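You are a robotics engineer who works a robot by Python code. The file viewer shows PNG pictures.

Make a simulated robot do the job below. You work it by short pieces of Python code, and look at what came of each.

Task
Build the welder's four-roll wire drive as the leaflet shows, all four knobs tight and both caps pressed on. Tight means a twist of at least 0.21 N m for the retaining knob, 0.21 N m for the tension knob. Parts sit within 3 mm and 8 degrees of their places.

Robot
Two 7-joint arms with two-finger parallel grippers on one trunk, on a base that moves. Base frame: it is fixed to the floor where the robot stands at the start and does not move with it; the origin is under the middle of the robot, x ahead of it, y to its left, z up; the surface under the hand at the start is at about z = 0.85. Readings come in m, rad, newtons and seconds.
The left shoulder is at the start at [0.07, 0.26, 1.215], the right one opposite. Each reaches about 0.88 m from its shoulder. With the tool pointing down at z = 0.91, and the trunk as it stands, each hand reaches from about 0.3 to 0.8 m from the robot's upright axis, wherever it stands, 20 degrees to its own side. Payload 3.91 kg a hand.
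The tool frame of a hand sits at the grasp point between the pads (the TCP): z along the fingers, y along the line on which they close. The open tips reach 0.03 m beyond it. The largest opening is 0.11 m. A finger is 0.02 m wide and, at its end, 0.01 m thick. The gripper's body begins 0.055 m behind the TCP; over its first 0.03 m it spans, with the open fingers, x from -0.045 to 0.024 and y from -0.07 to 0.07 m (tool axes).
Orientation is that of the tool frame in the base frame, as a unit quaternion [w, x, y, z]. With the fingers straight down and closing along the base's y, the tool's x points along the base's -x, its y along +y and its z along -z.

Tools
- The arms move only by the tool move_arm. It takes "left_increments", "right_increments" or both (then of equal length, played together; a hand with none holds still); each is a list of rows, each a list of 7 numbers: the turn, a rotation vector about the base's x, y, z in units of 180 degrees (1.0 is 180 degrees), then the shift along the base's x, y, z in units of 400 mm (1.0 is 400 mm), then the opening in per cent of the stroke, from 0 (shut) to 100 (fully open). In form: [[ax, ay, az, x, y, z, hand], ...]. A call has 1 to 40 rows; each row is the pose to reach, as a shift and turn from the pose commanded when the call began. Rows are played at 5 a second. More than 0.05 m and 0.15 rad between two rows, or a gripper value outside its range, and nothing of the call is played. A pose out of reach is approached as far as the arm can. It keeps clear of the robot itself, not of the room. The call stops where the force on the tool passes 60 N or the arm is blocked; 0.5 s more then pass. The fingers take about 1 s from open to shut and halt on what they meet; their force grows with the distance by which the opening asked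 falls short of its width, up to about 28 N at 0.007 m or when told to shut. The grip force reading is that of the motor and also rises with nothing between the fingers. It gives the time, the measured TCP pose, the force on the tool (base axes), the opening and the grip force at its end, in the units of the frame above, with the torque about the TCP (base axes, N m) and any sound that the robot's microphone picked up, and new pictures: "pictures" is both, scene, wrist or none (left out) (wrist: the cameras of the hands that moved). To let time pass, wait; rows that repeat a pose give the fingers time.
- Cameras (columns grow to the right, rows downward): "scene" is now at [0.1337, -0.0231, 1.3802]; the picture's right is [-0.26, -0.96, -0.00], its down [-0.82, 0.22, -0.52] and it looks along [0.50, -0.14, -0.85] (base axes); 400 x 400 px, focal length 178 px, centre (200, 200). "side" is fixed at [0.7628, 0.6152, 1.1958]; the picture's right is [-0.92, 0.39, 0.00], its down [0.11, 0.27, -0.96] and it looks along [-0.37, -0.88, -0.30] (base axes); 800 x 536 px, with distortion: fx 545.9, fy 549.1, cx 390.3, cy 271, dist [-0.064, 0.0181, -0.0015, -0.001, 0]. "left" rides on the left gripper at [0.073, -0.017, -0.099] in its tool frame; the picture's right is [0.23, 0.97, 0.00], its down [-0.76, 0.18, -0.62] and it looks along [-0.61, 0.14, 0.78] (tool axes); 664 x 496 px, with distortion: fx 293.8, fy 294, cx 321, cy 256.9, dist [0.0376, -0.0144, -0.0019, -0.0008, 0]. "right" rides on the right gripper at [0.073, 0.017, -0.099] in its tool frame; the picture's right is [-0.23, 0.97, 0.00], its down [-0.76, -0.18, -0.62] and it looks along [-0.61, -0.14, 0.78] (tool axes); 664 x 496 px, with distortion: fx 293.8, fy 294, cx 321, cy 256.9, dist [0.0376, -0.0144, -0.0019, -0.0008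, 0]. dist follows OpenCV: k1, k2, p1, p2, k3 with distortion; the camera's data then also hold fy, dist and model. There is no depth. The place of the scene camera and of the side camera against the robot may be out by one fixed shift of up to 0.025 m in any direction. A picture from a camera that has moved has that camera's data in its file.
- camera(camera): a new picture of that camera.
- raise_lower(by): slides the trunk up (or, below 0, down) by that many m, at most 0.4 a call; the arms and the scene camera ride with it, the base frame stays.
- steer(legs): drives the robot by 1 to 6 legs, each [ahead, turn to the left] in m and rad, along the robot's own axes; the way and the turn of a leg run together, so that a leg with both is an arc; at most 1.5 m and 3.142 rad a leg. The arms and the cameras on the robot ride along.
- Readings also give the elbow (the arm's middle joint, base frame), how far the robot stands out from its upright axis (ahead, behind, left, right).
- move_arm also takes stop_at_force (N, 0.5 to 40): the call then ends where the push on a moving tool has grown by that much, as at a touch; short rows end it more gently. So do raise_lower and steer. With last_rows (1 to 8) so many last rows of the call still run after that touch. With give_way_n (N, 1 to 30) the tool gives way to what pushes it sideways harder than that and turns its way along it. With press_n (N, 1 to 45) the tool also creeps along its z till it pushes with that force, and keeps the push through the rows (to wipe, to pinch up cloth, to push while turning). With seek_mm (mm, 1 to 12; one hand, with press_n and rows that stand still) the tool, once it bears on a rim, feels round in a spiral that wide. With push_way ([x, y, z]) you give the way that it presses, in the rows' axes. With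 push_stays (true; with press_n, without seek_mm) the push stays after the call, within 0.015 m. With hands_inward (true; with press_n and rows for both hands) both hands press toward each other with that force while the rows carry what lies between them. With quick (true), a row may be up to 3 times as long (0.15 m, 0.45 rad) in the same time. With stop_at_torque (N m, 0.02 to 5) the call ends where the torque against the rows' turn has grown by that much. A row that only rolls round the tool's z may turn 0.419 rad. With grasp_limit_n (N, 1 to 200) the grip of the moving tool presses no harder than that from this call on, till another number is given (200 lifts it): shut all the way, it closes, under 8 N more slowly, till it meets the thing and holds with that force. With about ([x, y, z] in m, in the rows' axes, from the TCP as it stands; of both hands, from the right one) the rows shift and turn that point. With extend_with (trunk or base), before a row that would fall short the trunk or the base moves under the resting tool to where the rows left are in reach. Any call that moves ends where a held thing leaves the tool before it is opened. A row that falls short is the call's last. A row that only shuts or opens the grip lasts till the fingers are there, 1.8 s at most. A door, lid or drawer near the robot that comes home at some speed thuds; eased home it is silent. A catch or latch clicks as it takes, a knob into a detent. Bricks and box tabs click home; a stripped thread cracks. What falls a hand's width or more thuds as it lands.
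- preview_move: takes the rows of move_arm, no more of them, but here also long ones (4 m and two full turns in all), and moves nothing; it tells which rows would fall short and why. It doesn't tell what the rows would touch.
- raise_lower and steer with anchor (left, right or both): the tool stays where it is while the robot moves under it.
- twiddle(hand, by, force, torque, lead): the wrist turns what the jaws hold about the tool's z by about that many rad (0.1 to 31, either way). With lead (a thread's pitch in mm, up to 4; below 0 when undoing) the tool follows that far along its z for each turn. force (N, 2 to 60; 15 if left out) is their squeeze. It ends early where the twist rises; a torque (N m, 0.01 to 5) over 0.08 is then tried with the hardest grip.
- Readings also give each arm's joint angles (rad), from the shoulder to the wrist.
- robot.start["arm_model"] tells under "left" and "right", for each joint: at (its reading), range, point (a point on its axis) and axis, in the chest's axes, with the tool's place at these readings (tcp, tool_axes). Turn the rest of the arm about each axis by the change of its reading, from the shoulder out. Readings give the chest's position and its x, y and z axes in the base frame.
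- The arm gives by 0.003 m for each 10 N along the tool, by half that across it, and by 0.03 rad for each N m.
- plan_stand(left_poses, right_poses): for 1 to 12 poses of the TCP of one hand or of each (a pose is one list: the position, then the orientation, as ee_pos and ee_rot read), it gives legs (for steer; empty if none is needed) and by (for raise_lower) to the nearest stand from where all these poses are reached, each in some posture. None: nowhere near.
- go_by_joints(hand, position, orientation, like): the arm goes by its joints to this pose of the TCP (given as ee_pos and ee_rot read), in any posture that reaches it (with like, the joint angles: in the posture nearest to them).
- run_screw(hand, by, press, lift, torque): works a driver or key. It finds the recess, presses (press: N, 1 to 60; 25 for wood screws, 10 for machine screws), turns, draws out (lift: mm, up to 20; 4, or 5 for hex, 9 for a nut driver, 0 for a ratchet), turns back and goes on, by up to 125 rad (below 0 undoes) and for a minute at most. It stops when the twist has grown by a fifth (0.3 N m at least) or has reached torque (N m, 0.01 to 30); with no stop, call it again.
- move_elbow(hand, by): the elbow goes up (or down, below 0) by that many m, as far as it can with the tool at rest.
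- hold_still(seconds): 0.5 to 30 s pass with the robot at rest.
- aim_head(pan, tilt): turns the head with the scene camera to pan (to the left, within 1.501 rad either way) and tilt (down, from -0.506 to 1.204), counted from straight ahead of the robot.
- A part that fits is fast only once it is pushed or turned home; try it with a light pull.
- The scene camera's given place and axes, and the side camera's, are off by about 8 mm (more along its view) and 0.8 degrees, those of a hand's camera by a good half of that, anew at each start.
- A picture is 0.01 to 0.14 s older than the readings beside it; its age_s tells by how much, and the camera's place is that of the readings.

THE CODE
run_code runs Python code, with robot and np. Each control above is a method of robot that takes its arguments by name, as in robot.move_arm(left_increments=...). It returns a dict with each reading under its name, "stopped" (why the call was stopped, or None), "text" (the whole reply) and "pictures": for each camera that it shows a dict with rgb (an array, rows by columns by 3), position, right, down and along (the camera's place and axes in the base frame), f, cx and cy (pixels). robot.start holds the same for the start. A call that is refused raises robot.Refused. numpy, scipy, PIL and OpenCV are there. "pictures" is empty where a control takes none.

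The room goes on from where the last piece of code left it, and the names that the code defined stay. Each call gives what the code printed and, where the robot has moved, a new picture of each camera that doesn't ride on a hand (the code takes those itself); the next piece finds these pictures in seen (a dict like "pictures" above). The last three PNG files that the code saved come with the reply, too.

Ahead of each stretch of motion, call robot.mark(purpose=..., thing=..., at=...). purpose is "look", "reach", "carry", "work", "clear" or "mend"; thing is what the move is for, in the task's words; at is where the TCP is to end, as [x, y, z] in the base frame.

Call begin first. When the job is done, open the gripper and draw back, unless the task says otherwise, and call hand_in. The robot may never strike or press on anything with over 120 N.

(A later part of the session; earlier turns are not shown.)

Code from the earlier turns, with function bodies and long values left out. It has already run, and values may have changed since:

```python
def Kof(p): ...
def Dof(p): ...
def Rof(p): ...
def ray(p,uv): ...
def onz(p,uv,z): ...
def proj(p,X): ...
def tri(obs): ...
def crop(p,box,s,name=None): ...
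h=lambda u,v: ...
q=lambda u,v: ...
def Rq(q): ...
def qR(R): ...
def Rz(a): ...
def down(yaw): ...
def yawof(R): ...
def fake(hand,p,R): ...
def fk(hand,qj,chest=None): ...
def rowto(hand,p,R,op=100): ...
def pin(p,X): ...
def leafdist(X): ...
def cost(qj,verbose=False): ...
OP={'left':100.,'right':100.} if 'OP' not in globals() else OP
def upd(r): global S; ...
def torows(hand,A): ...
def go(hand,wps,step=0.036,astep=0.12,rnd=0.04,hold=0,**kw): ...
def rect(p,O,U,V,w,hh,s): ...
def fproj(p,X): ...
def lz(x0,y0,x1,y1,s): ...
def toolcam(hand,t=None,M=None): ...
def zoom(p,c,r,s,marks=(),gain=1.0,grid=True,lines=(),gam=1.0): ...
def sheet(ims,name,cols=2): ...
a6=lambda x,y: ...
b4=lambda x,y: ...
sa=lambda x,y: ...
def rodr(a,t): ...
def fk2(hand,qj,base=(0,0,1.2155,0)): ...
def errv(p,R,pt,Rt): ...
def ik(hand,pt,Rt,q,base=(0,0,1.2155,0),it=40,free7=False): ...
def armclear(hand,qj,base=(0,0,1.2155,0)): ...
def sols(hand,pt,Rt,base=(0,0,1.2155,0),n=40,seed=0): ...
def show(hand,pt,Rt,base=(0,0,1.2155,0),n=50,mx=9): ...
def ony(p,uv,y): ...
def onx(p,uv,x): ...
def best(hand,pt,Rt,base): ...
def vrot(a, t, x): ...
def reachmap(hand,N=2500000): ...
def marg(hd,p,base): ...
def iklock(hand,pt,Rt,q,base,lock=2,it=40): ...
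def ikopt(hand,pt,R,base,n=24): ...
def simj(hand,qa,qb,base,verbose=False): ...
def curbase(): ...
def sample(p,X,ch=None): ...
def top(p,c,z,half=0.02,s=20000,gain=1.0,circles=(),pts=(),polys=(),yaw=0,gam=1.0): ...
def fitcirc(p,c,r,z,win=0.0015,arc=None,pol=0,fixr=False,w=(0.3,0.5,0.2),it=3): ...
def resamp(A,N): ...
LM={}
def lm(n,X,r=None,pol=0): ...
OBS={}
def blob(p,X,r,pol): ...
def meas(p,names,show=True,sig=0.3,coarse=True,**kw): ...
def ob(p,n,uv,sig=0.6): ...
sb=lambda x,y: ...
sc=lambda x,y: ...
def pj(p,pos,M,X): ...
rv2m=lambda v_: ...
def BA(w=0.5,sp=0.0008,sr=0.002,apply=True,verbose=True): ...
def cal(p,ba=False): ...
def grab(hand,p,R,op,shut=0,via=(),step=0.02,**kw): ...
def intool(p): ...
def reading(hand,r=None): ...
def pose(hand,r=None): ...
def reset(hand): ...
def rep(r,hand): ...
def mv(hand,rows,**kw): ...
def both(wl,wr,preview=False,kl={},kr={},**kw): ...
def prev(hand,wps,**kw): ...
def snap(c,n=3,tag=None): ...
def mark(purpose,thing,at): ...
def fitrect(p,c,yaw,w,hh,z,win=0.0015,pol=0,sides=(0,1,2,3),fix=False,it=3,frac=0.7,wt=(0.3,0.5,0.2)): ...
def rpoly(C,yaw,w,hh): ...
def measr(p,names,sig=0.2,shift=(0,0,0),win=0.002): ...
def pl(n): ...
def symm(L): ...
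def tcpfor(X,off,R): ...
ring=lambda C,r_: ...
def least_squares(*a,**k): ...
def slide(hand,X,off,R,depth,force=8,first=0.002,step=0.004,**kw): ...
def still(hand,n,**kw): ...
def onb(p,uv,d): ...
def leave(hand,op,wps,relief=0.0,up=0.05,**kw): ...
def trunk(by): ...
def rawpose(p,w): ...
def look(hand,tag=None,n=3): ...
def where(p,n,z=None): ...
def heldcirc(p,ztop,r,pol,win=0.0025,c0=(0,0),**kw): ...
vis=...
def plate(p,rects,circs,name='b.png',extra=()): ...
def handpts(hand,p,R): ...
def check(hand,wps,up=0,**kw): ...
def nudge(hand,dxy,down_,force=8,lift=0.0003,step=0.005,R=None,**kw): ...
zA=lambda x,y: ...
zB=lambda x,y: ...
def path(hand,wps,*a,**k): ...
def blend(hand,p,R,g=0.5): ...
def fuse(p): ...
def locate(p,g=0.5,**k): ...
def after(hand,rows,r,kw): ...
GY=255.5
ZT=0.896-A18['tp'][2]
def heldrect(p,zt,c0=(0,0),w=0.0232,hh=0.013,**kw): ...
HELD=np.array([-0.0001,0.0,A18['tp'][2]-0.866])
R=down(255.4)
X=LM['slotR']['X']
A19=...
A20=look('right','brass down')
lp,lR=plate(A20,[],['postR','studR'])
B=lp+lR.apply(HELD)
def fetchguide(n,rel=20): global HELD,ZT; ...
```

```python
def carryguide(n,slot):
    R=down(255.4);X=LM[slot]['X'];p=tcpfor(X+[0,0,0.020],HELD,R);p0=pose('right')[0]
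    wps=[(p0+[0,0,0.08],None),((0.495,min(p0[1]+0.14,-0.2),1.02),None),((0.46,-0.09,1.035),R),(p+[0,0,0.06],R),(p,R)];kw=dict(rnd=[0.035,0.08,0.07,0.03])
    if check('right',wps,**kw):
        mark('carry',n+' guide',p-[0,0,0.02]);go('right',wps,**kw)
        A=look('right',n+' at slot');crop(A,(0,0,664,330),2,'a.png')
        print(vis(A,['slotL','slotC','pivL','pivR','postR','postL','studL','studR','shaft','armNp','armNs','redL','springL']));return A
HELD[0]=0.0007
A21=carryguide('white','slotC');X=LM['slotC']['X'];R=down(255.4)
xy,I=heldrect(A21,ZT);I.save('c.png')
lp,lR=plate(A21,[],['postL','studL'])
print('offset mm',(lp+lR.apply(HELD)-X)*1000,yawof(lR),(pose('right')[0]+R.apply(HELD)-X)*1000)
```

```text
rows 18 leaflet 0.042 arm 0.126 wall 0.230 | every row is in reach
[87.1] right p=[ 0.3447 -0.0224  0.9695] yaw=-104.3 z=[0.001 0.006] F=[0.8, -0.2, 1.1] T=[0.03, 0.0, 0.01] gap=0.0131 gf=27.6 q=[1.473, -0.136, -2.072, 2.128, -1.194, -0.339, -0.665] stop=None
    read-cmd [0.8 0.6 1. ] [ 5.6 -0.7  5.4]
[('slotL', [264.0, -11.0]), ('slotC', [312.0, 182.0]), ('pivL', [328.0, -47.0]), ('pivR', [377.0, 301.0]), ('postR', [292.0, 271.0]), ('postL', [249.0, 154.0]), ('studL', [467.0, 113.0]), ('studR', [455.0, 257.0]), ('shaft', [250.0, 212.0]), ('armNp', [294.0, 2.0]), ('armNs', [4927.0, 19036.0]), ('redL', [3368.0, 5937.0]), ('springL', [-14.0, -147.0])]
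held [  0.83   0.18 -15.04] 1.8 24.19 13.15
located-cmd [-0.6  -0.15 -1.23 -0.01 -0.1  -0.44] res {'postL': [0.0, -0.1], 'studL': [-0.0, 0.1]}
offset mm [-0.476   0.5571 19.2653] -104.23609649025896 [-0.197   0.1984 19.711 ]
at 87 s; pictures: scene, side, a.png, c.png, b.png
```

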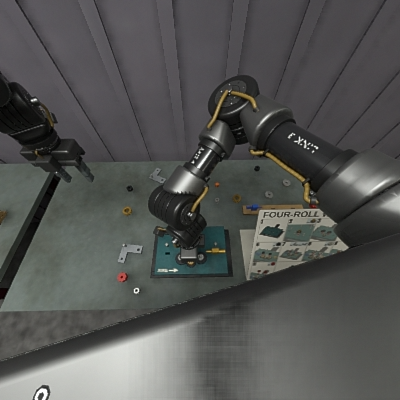

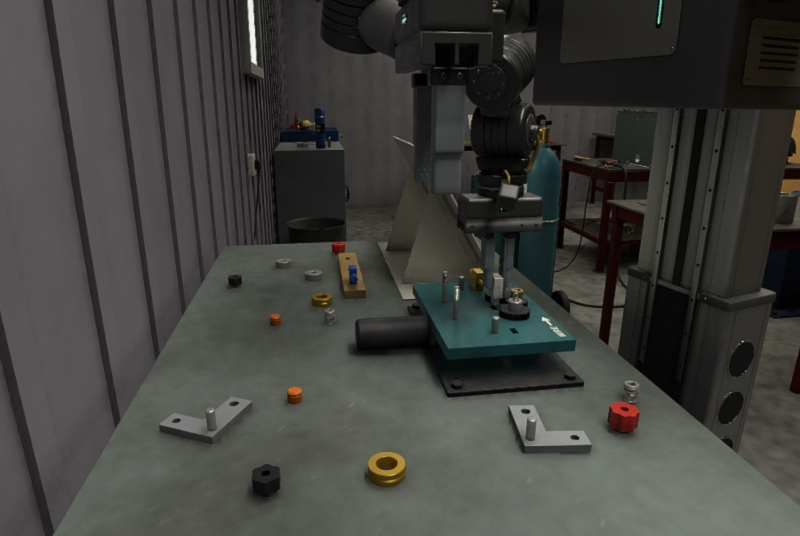

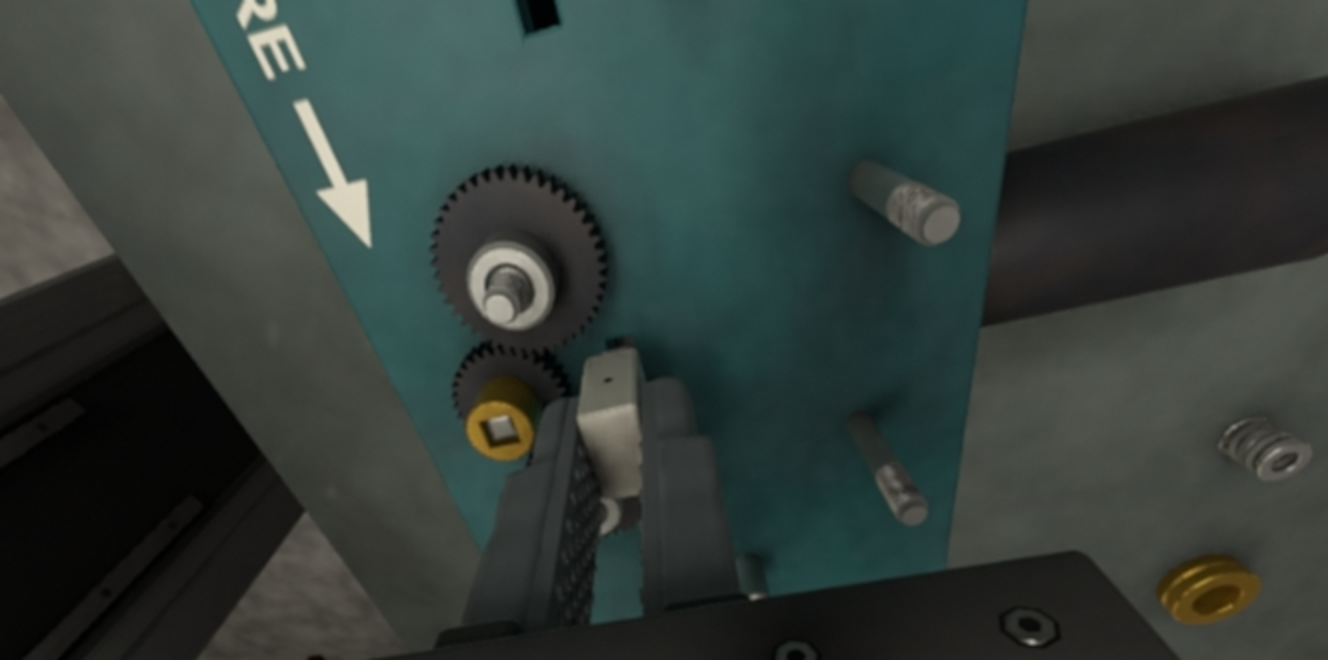

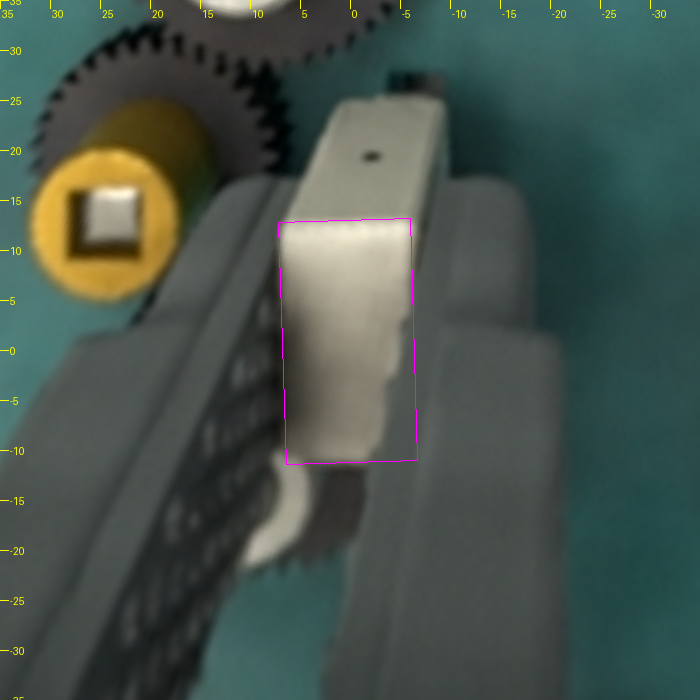

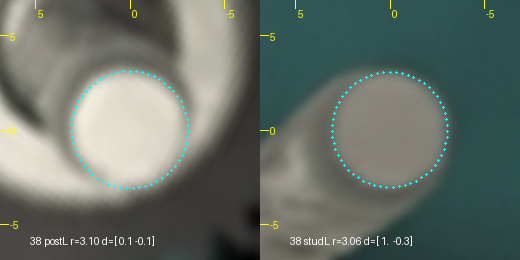

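```python
r=slide('right',X+[0,0,0.014],HELD,R,0.017,first=0.003)
A22=look('right','white down')
lp,lR=plate(A22,[],['postL','studL','studR'])
B=lp+lR.apply(HELD);print('offset mm',(B-X)*1000)
crop(A22,(100,40,560,330),3,'a.png');crop(snap('side'),(440,230,580,370),6,'c.png')
```

```text
[89.3] right p=[ 0.3443 -0.0235  0.9485] yaw=-104.8 z=[-0.002  0.003] F=[0.8, 2.5, 0.6] T=[0.09, -0.03, 0.0] gap=0.0131 gf=28.3 q=[1.431, -0.131, -2.098, 2.086, -1.18, -0.365, -0.702] stop=stopped in row 7 (right hand): the force on the tool changed by as much as was asked; the commanded pose now lies on the row's line, as far along as the tool got
    stopped in row 7 (right hand) : the force on the tool changed by as much as was asked; the commanded pose now lies on the row's line, as far along as the tool got
    (cmd reset; read-cmd [ 0.4 -0.5  3. ] )
located-cmd [-0.38 -0.3   0.58 -0.02 -0.   -0.  ] res {'postL': [0.0, 0.0], 'studL': [0.0, -0.0], 'studR': [-0.0, 0.0]}
offset mm [-0.3291 -0.4123  1.081 ]
at 89 s; pictures: scene, side, b.png, a.png, c.png
```

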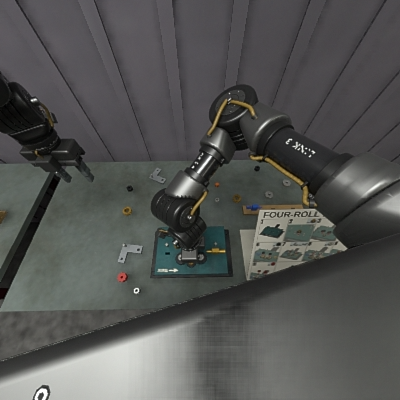

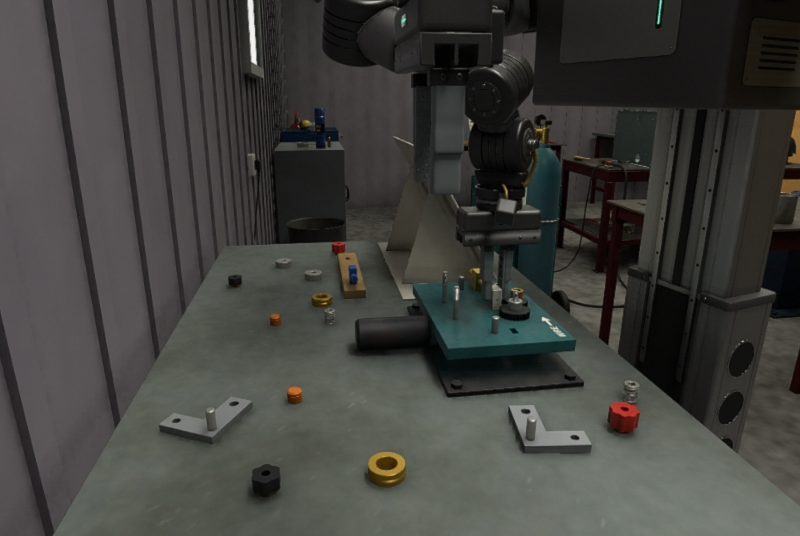

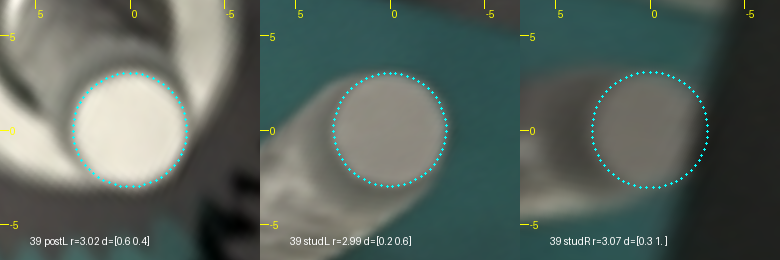

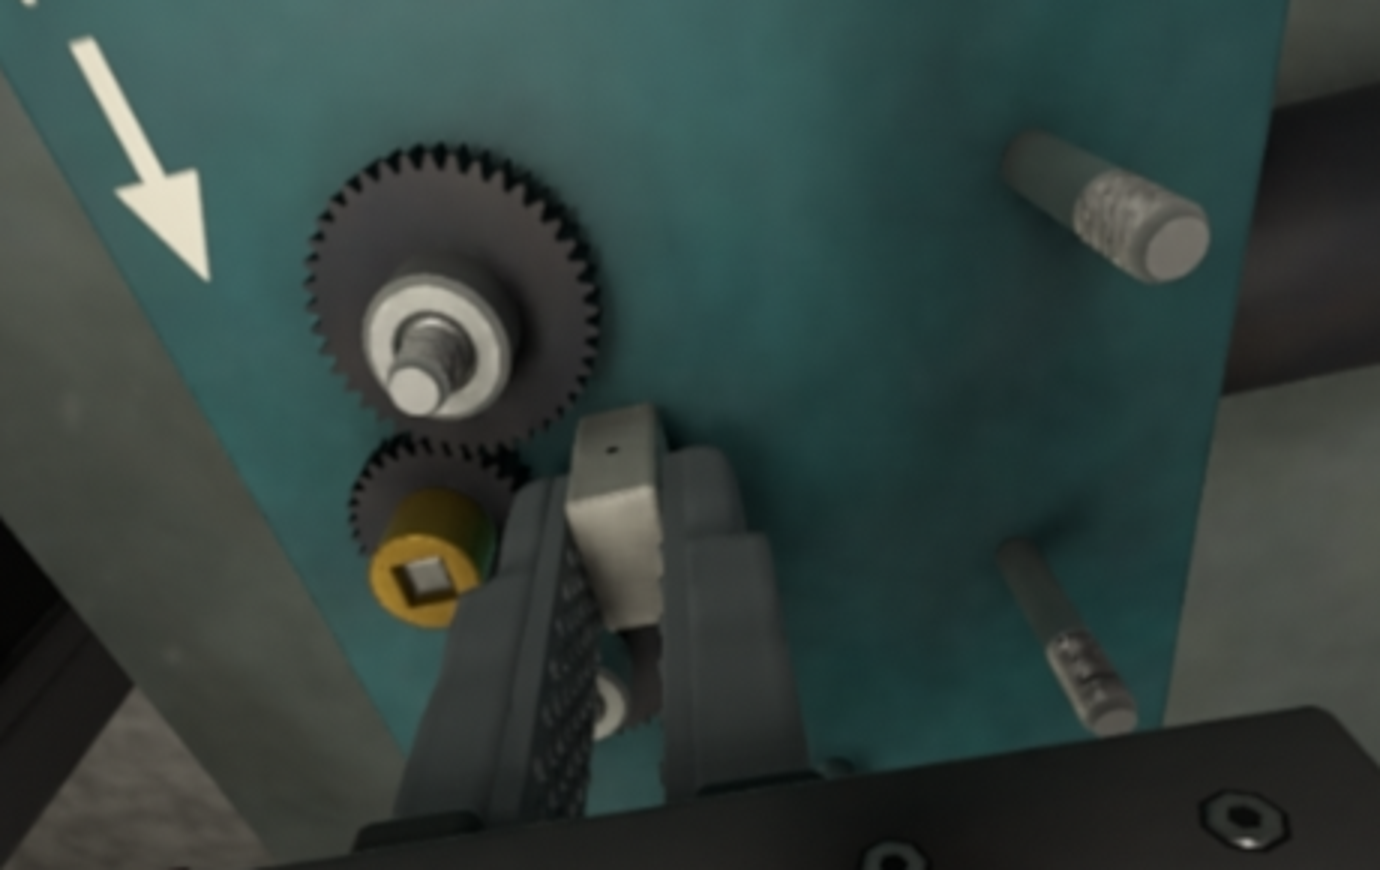

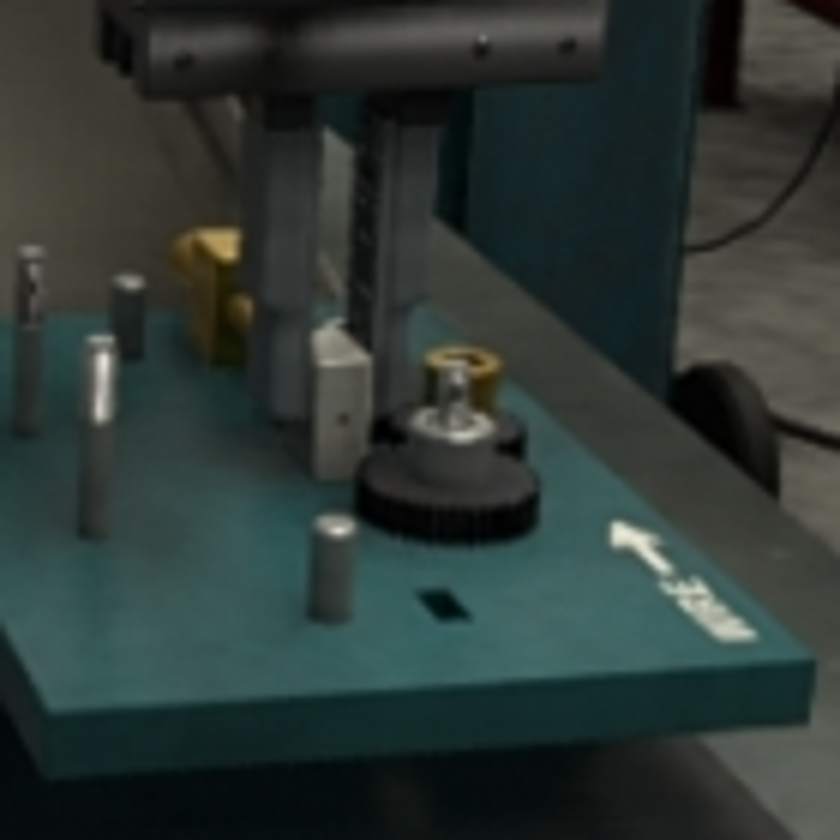

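```python
OBS.pop((A22['i'],'studR'))
fetchguide('blue')
```

```text
rows 14 leaflet 0.034 arm 0.130 wall 0.237 | every row is in reach
[93.1] right p=[ 0.4603 -0.3288  0.9609] yaw=-104.8 z=[-0.    -0.003] F=[-0.5, 0.4, -1.5] T=[-0.01, -0.01, 0.02] gap=0.0298 gf=0.0 q=[1.531, 0.827, -2.136, 2.04, -1.042, -0.283, -1.738] stop=None
    read-cmd [-0.1 -1.1  0.9] [-2.8  0.4 -5.1]
[ 0.4592 -0.3264  0.896 ] [ 0.4604 -0.3282  0.9603]
[95.2] right p=[ 0.4594 -0.3268  0.9128] yaw=-104.8 z=[ 0.001 -0.004] F=[0.9, -0.5, -0.1] T=[-0.04, -0.02, -0.02] gap=0.0129 gf=27.8 q=[1.412, 0.796, -2.143, 1.941, -0.956, -0.34, -1.81] stop=None
    right_mean force : [0.37, -0.1, -0.3]
    read-cmd [ 0.2 -0.4  2.8] [-4.4 -0.9 -5.1]
held [  0.39   0.18 -15.92] 6.6 22.73 13.32
at 95 s; pictures: scene, side, a.png, b.png
```

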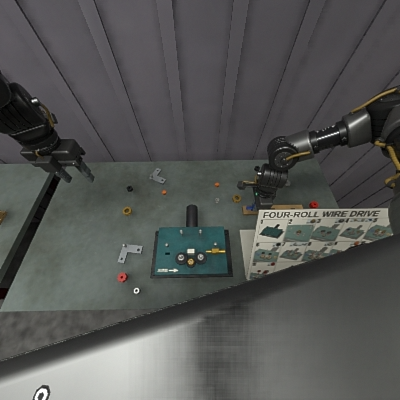

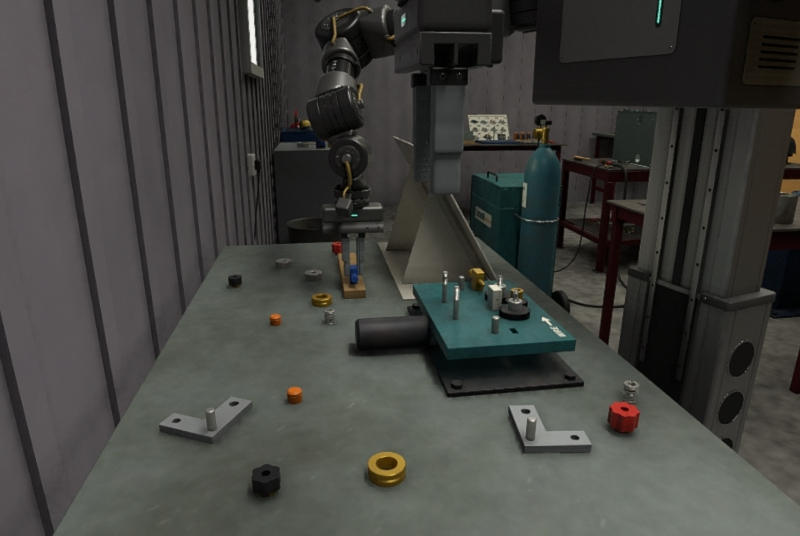

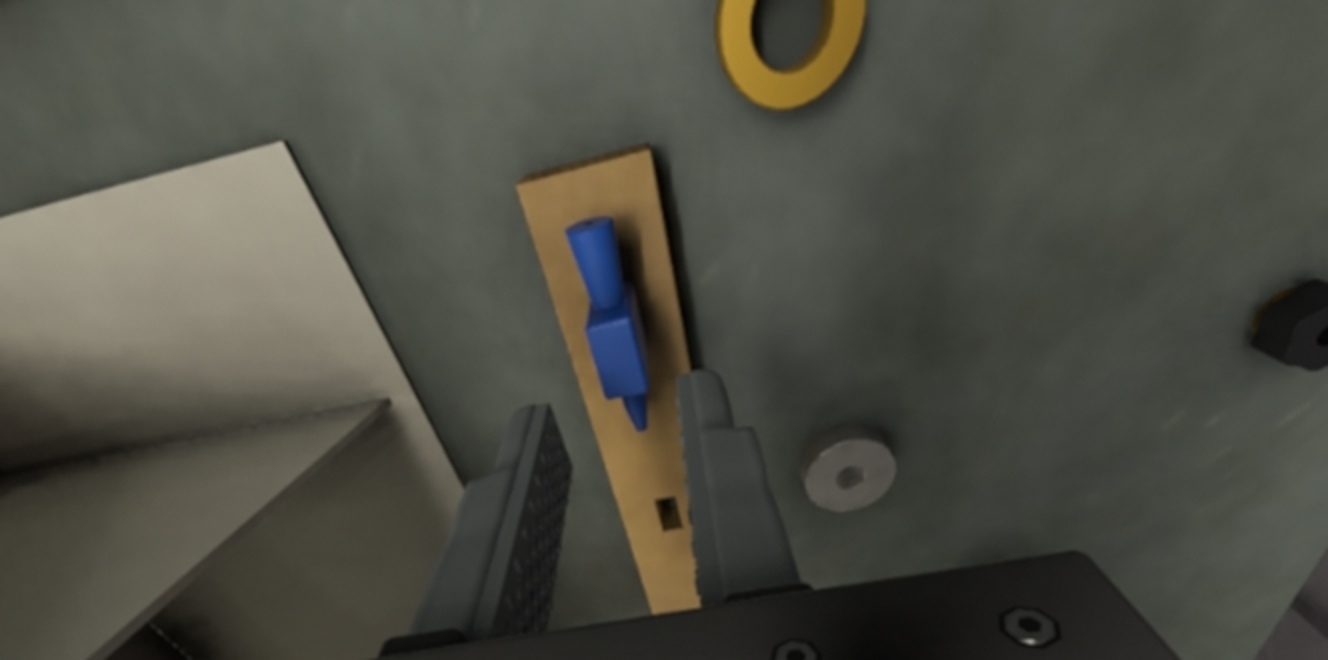

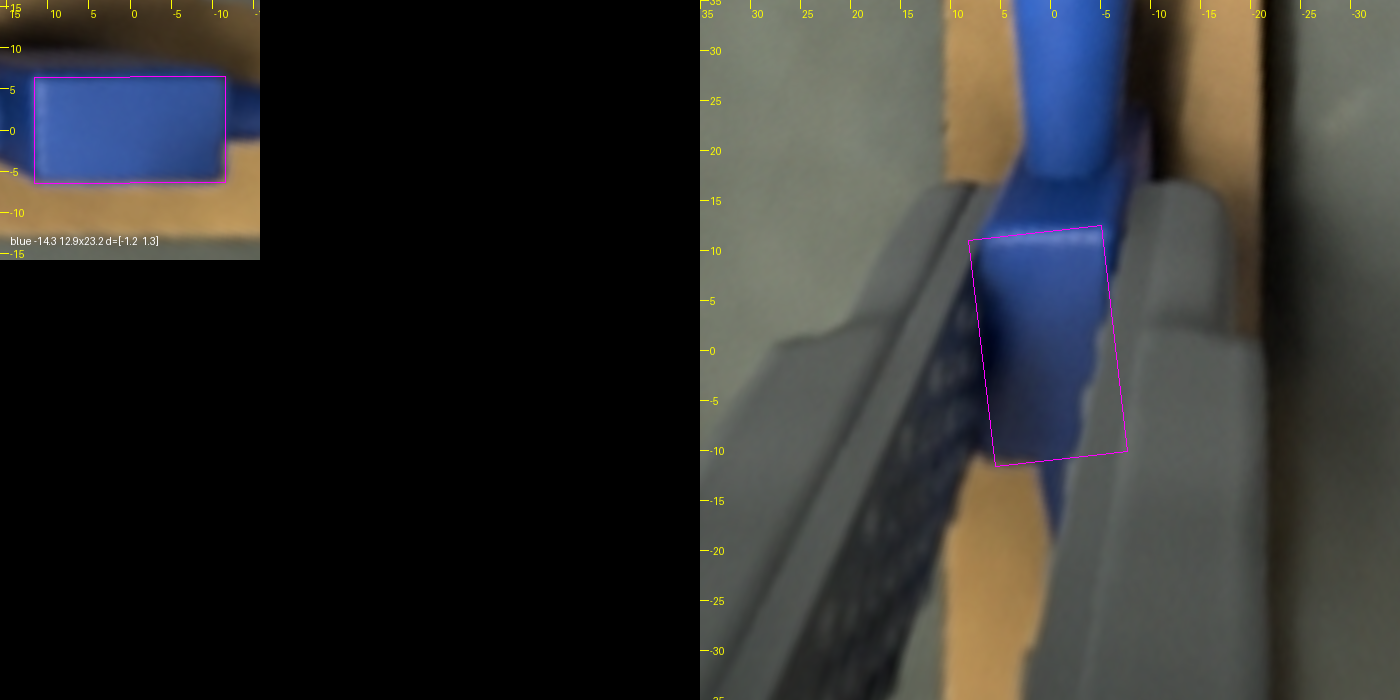

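```python
HELD[0]=0.0003
R=down(255.4);X=LM['slotL']['X'];p=tcpfor(X+[0,0,0.020],HELD,R);p0=pose('right')[0]
wps=[(p0+[0,0,0.08],None),((0.48,-0.17,1.03),R),((0.42,0.0,1.04),R),(p+[0,0,0.06],R),(p,R)];kw=dict(rnd=[0.035,0.06,0.05,0.03])
if check('right',wps,**kw):
    mark('carry','blue guide',p-[0,0,0.02]);go('right',wps,**kw)
    A23=look('right','blue at slot');crop(A23,(0,0,664,330),2,'a.png')
    print(vis(A23,['slotL','pivL','postL','studL','studR','shaft','armNp','armNs','redL','springL','cFL','cNL']))
    lp,lR=plate(A23,[],['pivL','studL'])
    print('offset mm',(lp+lR.apply(HELD)-X)*1000,yawof(lR),(pose('right')[0]+R.apply(HELD)-X)*1000)
```

```text
rows 17 leaflet 0.033 arm 0.123 wall 0.243 | every row is in reach
[99.1] right p=[0.3652 0.0612 0.9697] yaw=-104.6 z=[0.003 0.002] F=[0.1, 0.0, -0.5] T=[0.0, -0.02, -0.03] gap=0.0129 gf=28.0 q=[1.48, -0.291, -2.016, 1.841, -1.185, -0.197, -0.77] stop=None
    read-cmd [-0.5  1.3  0.3] [ 2.4 -3.2 -0.6]
[('slotL', [313.0, 183.0]), ('pivL', [361.0, 186.0]), ('postL', [301.0, 292.0]), ('studL', [454.0, 281.0]), ('studR', [448.0, 352.0]), ('shaft', [294.0, 314.0]), ('armNp', [308.0, -130.0]), ('armNs', [192.0, -282.0]), ('redL', [38.0, -187.0]), ('springL', [47.0, 14.0]), ('cFL', [501.0, 54.0]), ('cNL', [171.0, 141.0])]
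located-cmd [-0.23  0.1  -0.5   0.1   0.36  0.75] res {'pivL': [-0.2, 0.2], 'studL': [0.2, -0.2]}
offset mm [-0.3995  1.3347 19.7901] -104.49145378400671 [-0.2876  0.6931 19.9183]
at 99 s; pictures: scene, side, a.png, b.png
```

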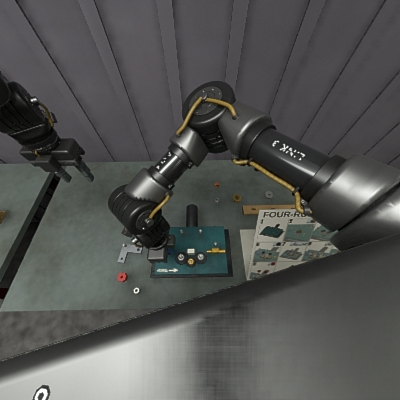

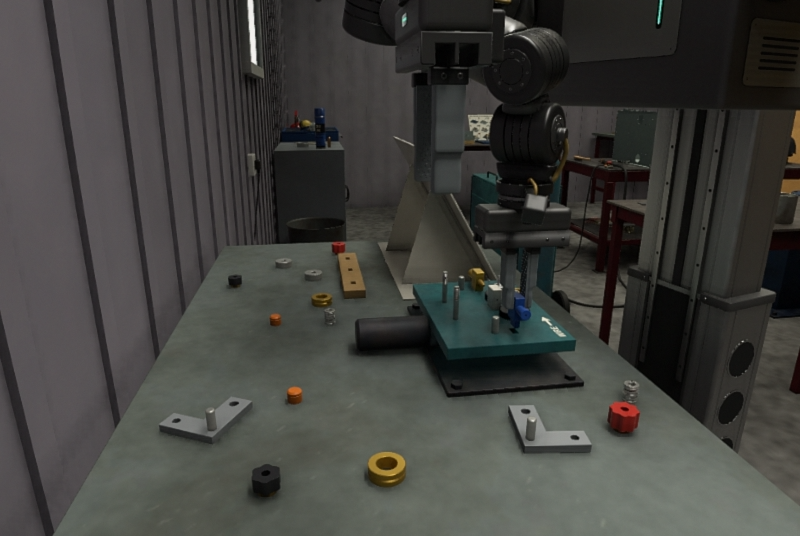

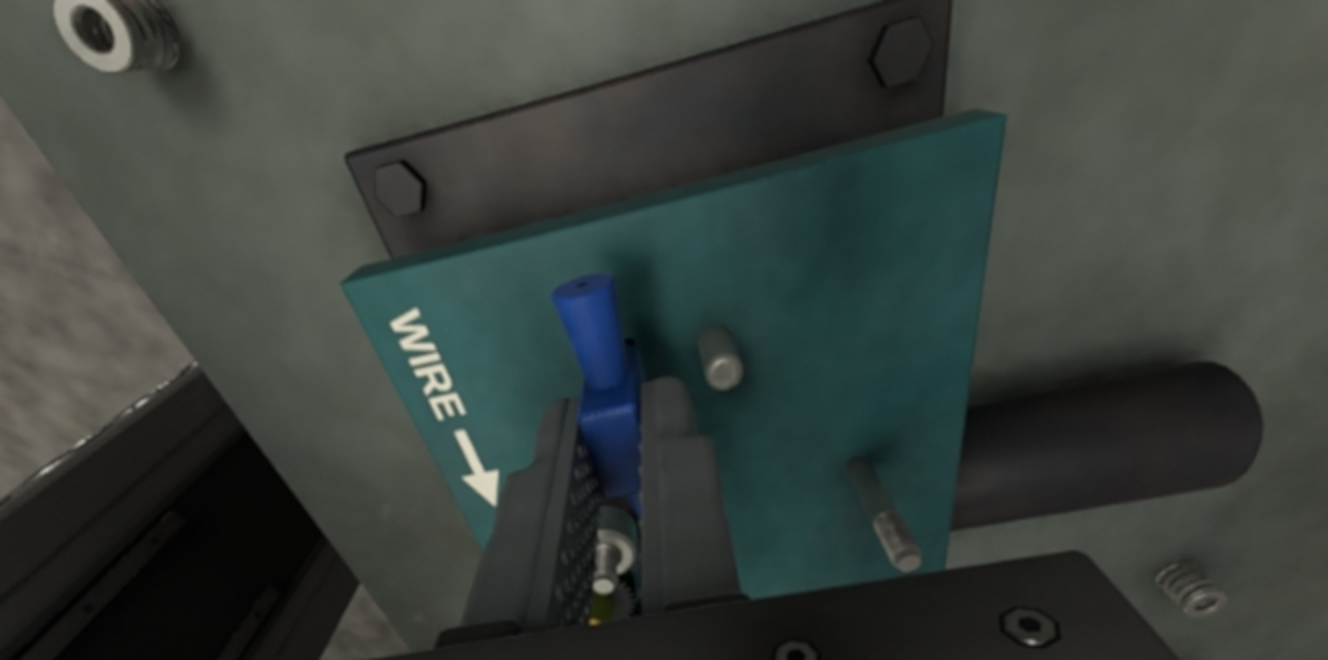

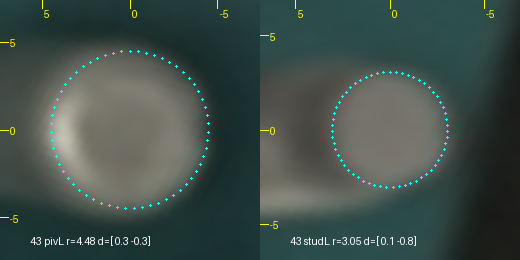

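```python
OBS.pop((A23['i'],'pivL'))
lp,lR=plate(A23,[],['postL','studL','springL'])
print('offset mm',(lp+lR.apply(HELD)-X)*1000,yawof(lR),(pose('right')[0]+R.apply(HELD)-X)*1000)
r=slide('right',X+[0,0,0.014],HELD,R,0.018,first=0.003)
A24=look('right','blue down')
B=A24['tp']+A24['tR'].apply(HELD);print('offset mm',(B-X)*1000)
crop(A24,(100,40,560,330),3,'a.png');crop(snap('side'),(440,230,580,370),6,'c.png')
```

```text
located-cmd [ 0.05  0.06 -0.68  0.26 -0.05 -0.51] res {'studL': [-0.1, 0.0], 'postL': [0.1, 0.1], 'springL': [0.0, -0.1]}
offset mm [-0.0985  1.3066 19.6084] -104.56380719024666 [-0.1469  0.6755 19.8274]
[101.2] right p=[0.3659 0.06   0.9503] yaw=-104.6 z=[0. 0.] F=[-0.5, 0.6, 1.5] T=[-0.03, 0.03, -0.02] gap=0.0129 gf=28.0 q=[1.442, -0.293, -2.049, 1.801, -1.168, -0.218, -0.805] stop=stopped in row 7 (right hand): the force on the tool changed by as much as was asked; the commanded pose now lies on the row's line, as far along as the tool got
    stopped in row 7 (right hand) : the force on the tool changed by as much as was asked; the commanded pose now lies on the row's line, as far along as the tool got
    (cmd reset; read-cmd [0.2 0.1 4.9] )
offset mm [0.0469 0.0716 0.9491]
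at 101 s; pictures: scene, side, b.png, a.png, c.png
```

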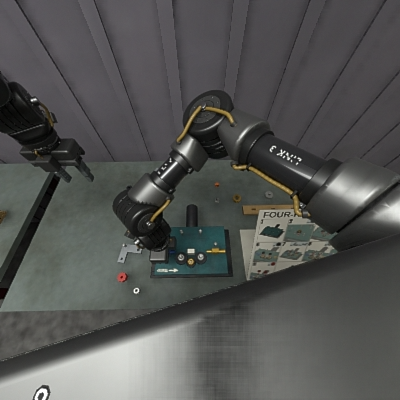

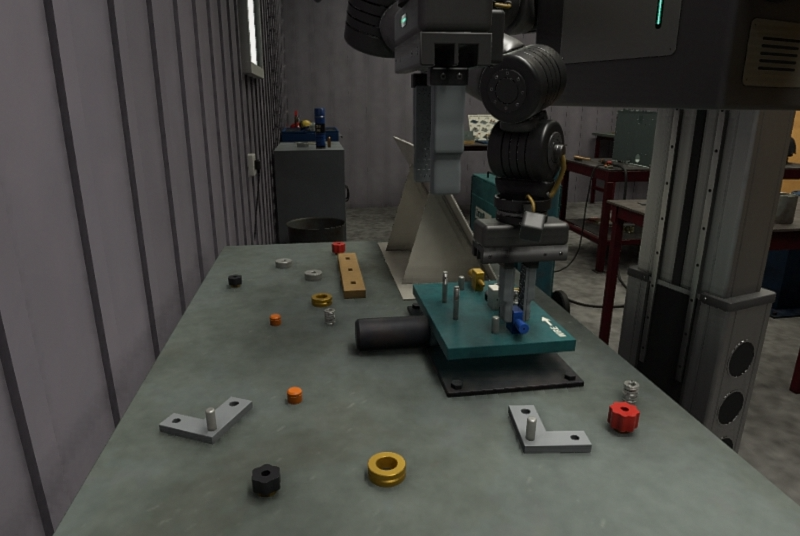

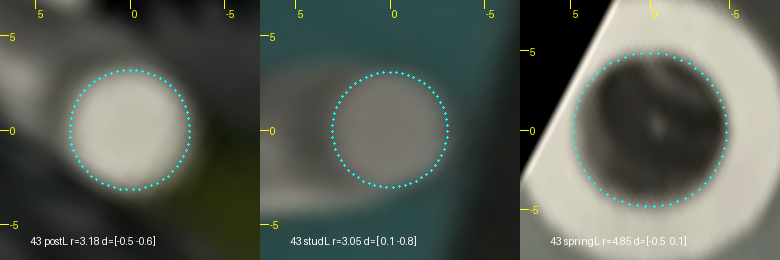

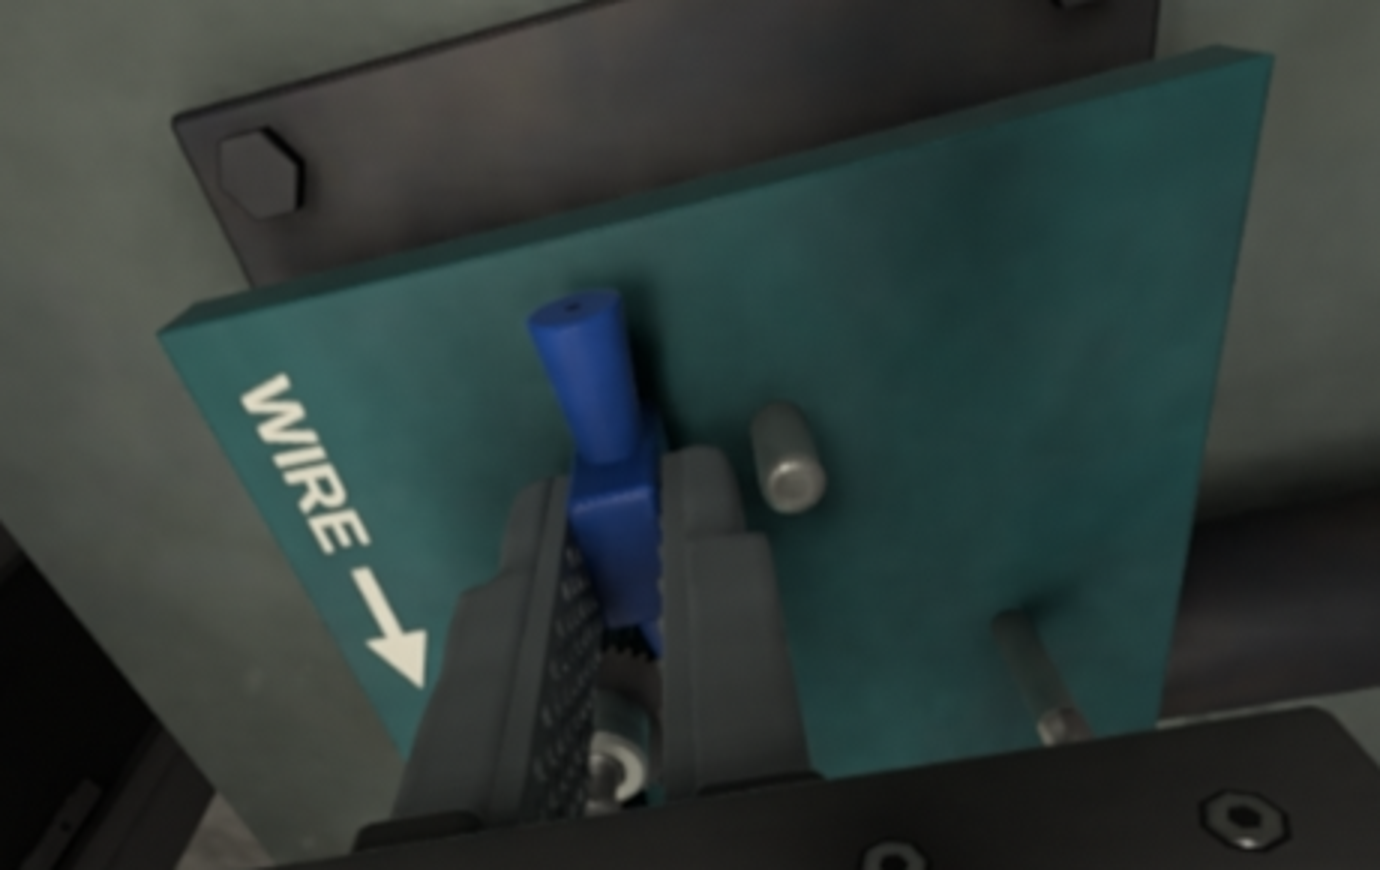

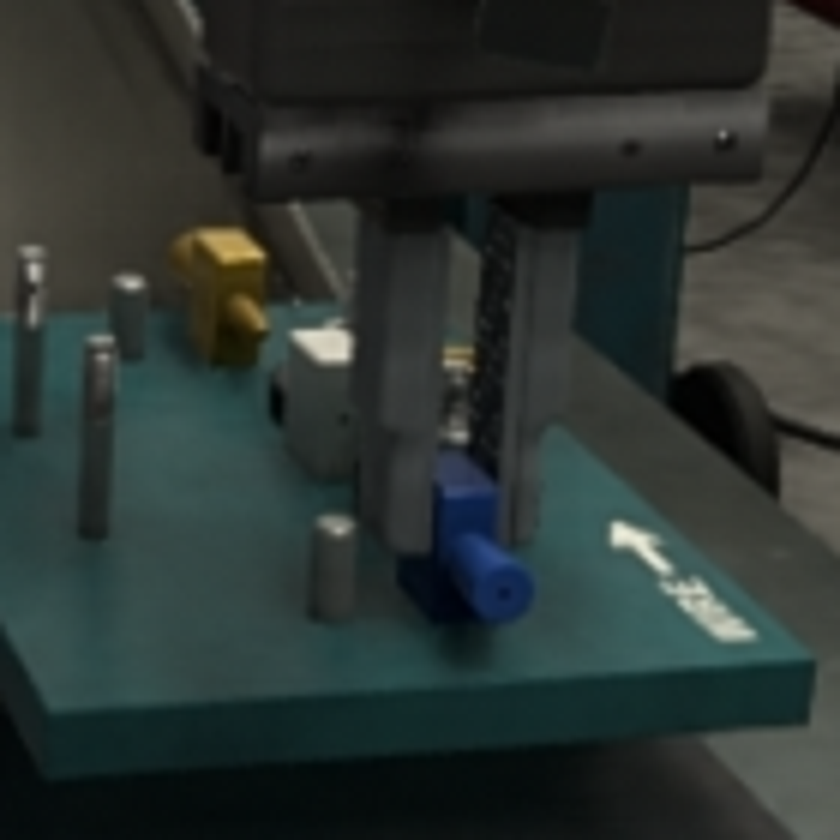

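```python
def rows2(hand,A,pre=0,op=None):
    rows=torows(hand,A)
    return [[float(x) for x in r_] for r_ in ([[0,0,0,0,0,0,op]]*pre+rows)]
def both2(rl,rr,preview=False,**kw):
    N=max(len(rl),len(rr));rl=rl+[rl[-1]]*(N-len(rl));rr=rr+[rr[-1]]*(N-len(rr))
    if preview:
        t=robot.preview_move(left_increments=rl,right_increments=rr)['text'];print(N,t);return 'short' not in t
    r=upd(robot.move_arm(left_increments=rl,right_increments=rr,**kw));OP['left']=rl[-1][6];OP['right']=rr[-1][6]
    for hd,rows in(('left',rl),('right',rr)): rep(r,hd);after(hd,rows,r,kw)
    return r
def leaverows(hand,op,wps,up=0.06,**kw):
    p0,R0=pose(hand);o=OP[hand];OP[hand]=op/1.1;A=path(hand,[(p0+[0,0,up],R0,op)]+list(wps),**kw);OP[hand]=o
    return rows2(hand,A,1,op/1.1)
def gorows(hand,wps,wait=0,**kw): return rows2(hand,path(hand,wps,**kw),wait,OP[hand])
XR=LM['rollR']['X'];XL=LM['rollL']['X']
wr=[((0.47,-0.06,1.015),None,52),((XR[0],XR[1]+0.02,0.985),None),((XR[0],XR[1],0.945),down(255))];kr=dict(up=0.065,rnd=[0.025,0.08,0.03])
wl=[((XL[0],XL[1],0.945),down(255),52)]
rr=leaverows('right',20,wr,**kr);rl=gorows('left',wl,wait=1)
if check('right',wr,**kr) and both2(rl,rr,preview=True):
    mark('reach','drive rolls',[XR[0],XR[1],0.8825]);both2(rl,rr)
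    A25=look('right','over rollR');B2=look('left','over rollL')
    for n in('rollL','rollR'): LM[n].update(r=0.0104,pol=-1)
    sheet(meas(A25,['rollR'],sig=0.2)+meas(B2,['rollL'],sig=0.2),'c.png');crop(A25,(0,0,664,330),2,'a.png');crop(B2,(0,0,664,330),2,'b.png')
    print(where(A25,'rollR'),pose('right')[0],where(B2,'rollL'),pose('left')[0])
```

```text
rows 15 leaflet 0.075 arm 0.176 wall 0.180 | every row is in reach
16 every row is in reach
[105.3] left p=[0.6074 0.2015 0.9459] yaw=-104.8 z=[-0.002 -0.001] F=[0.9, 0.6, -0.6] T=[0.03, 0.02, -0.03] gap=0.055 gf=0.2 q=[1.487, 0.344, -2.072, 1.414, -1.035, 0.003, 0.826] stop=None
    read-cmd [ 0.6 -0.6  0.9] [-1.2  1.6  3.6]
[105.3] right p=[ 0.5362 -0.2832  0.945 ] yaw=-104.7 z=[-0.002 -0.004] F=[-0.3, 0.0, 0.1] T=[-0.02, 0.0, 0.02] gap=0.0523 gf=0.0 q=[1.531, 0.604, -2.166, 1.758, -0.97, -0.141, -1.761] stop=None
    read-cmd [ 0.4 -1.9  0. ] [-4.   2.   5.2]
[ 0.5355 -0.281   0.8628] [ 0.5359 -0.2822  0.945 ] [0.606  0.2023 0.8622] [0.6072 0.2017 0.9455]
at 105 s; pictures: scene, side, c.png, a.png, b.png
```

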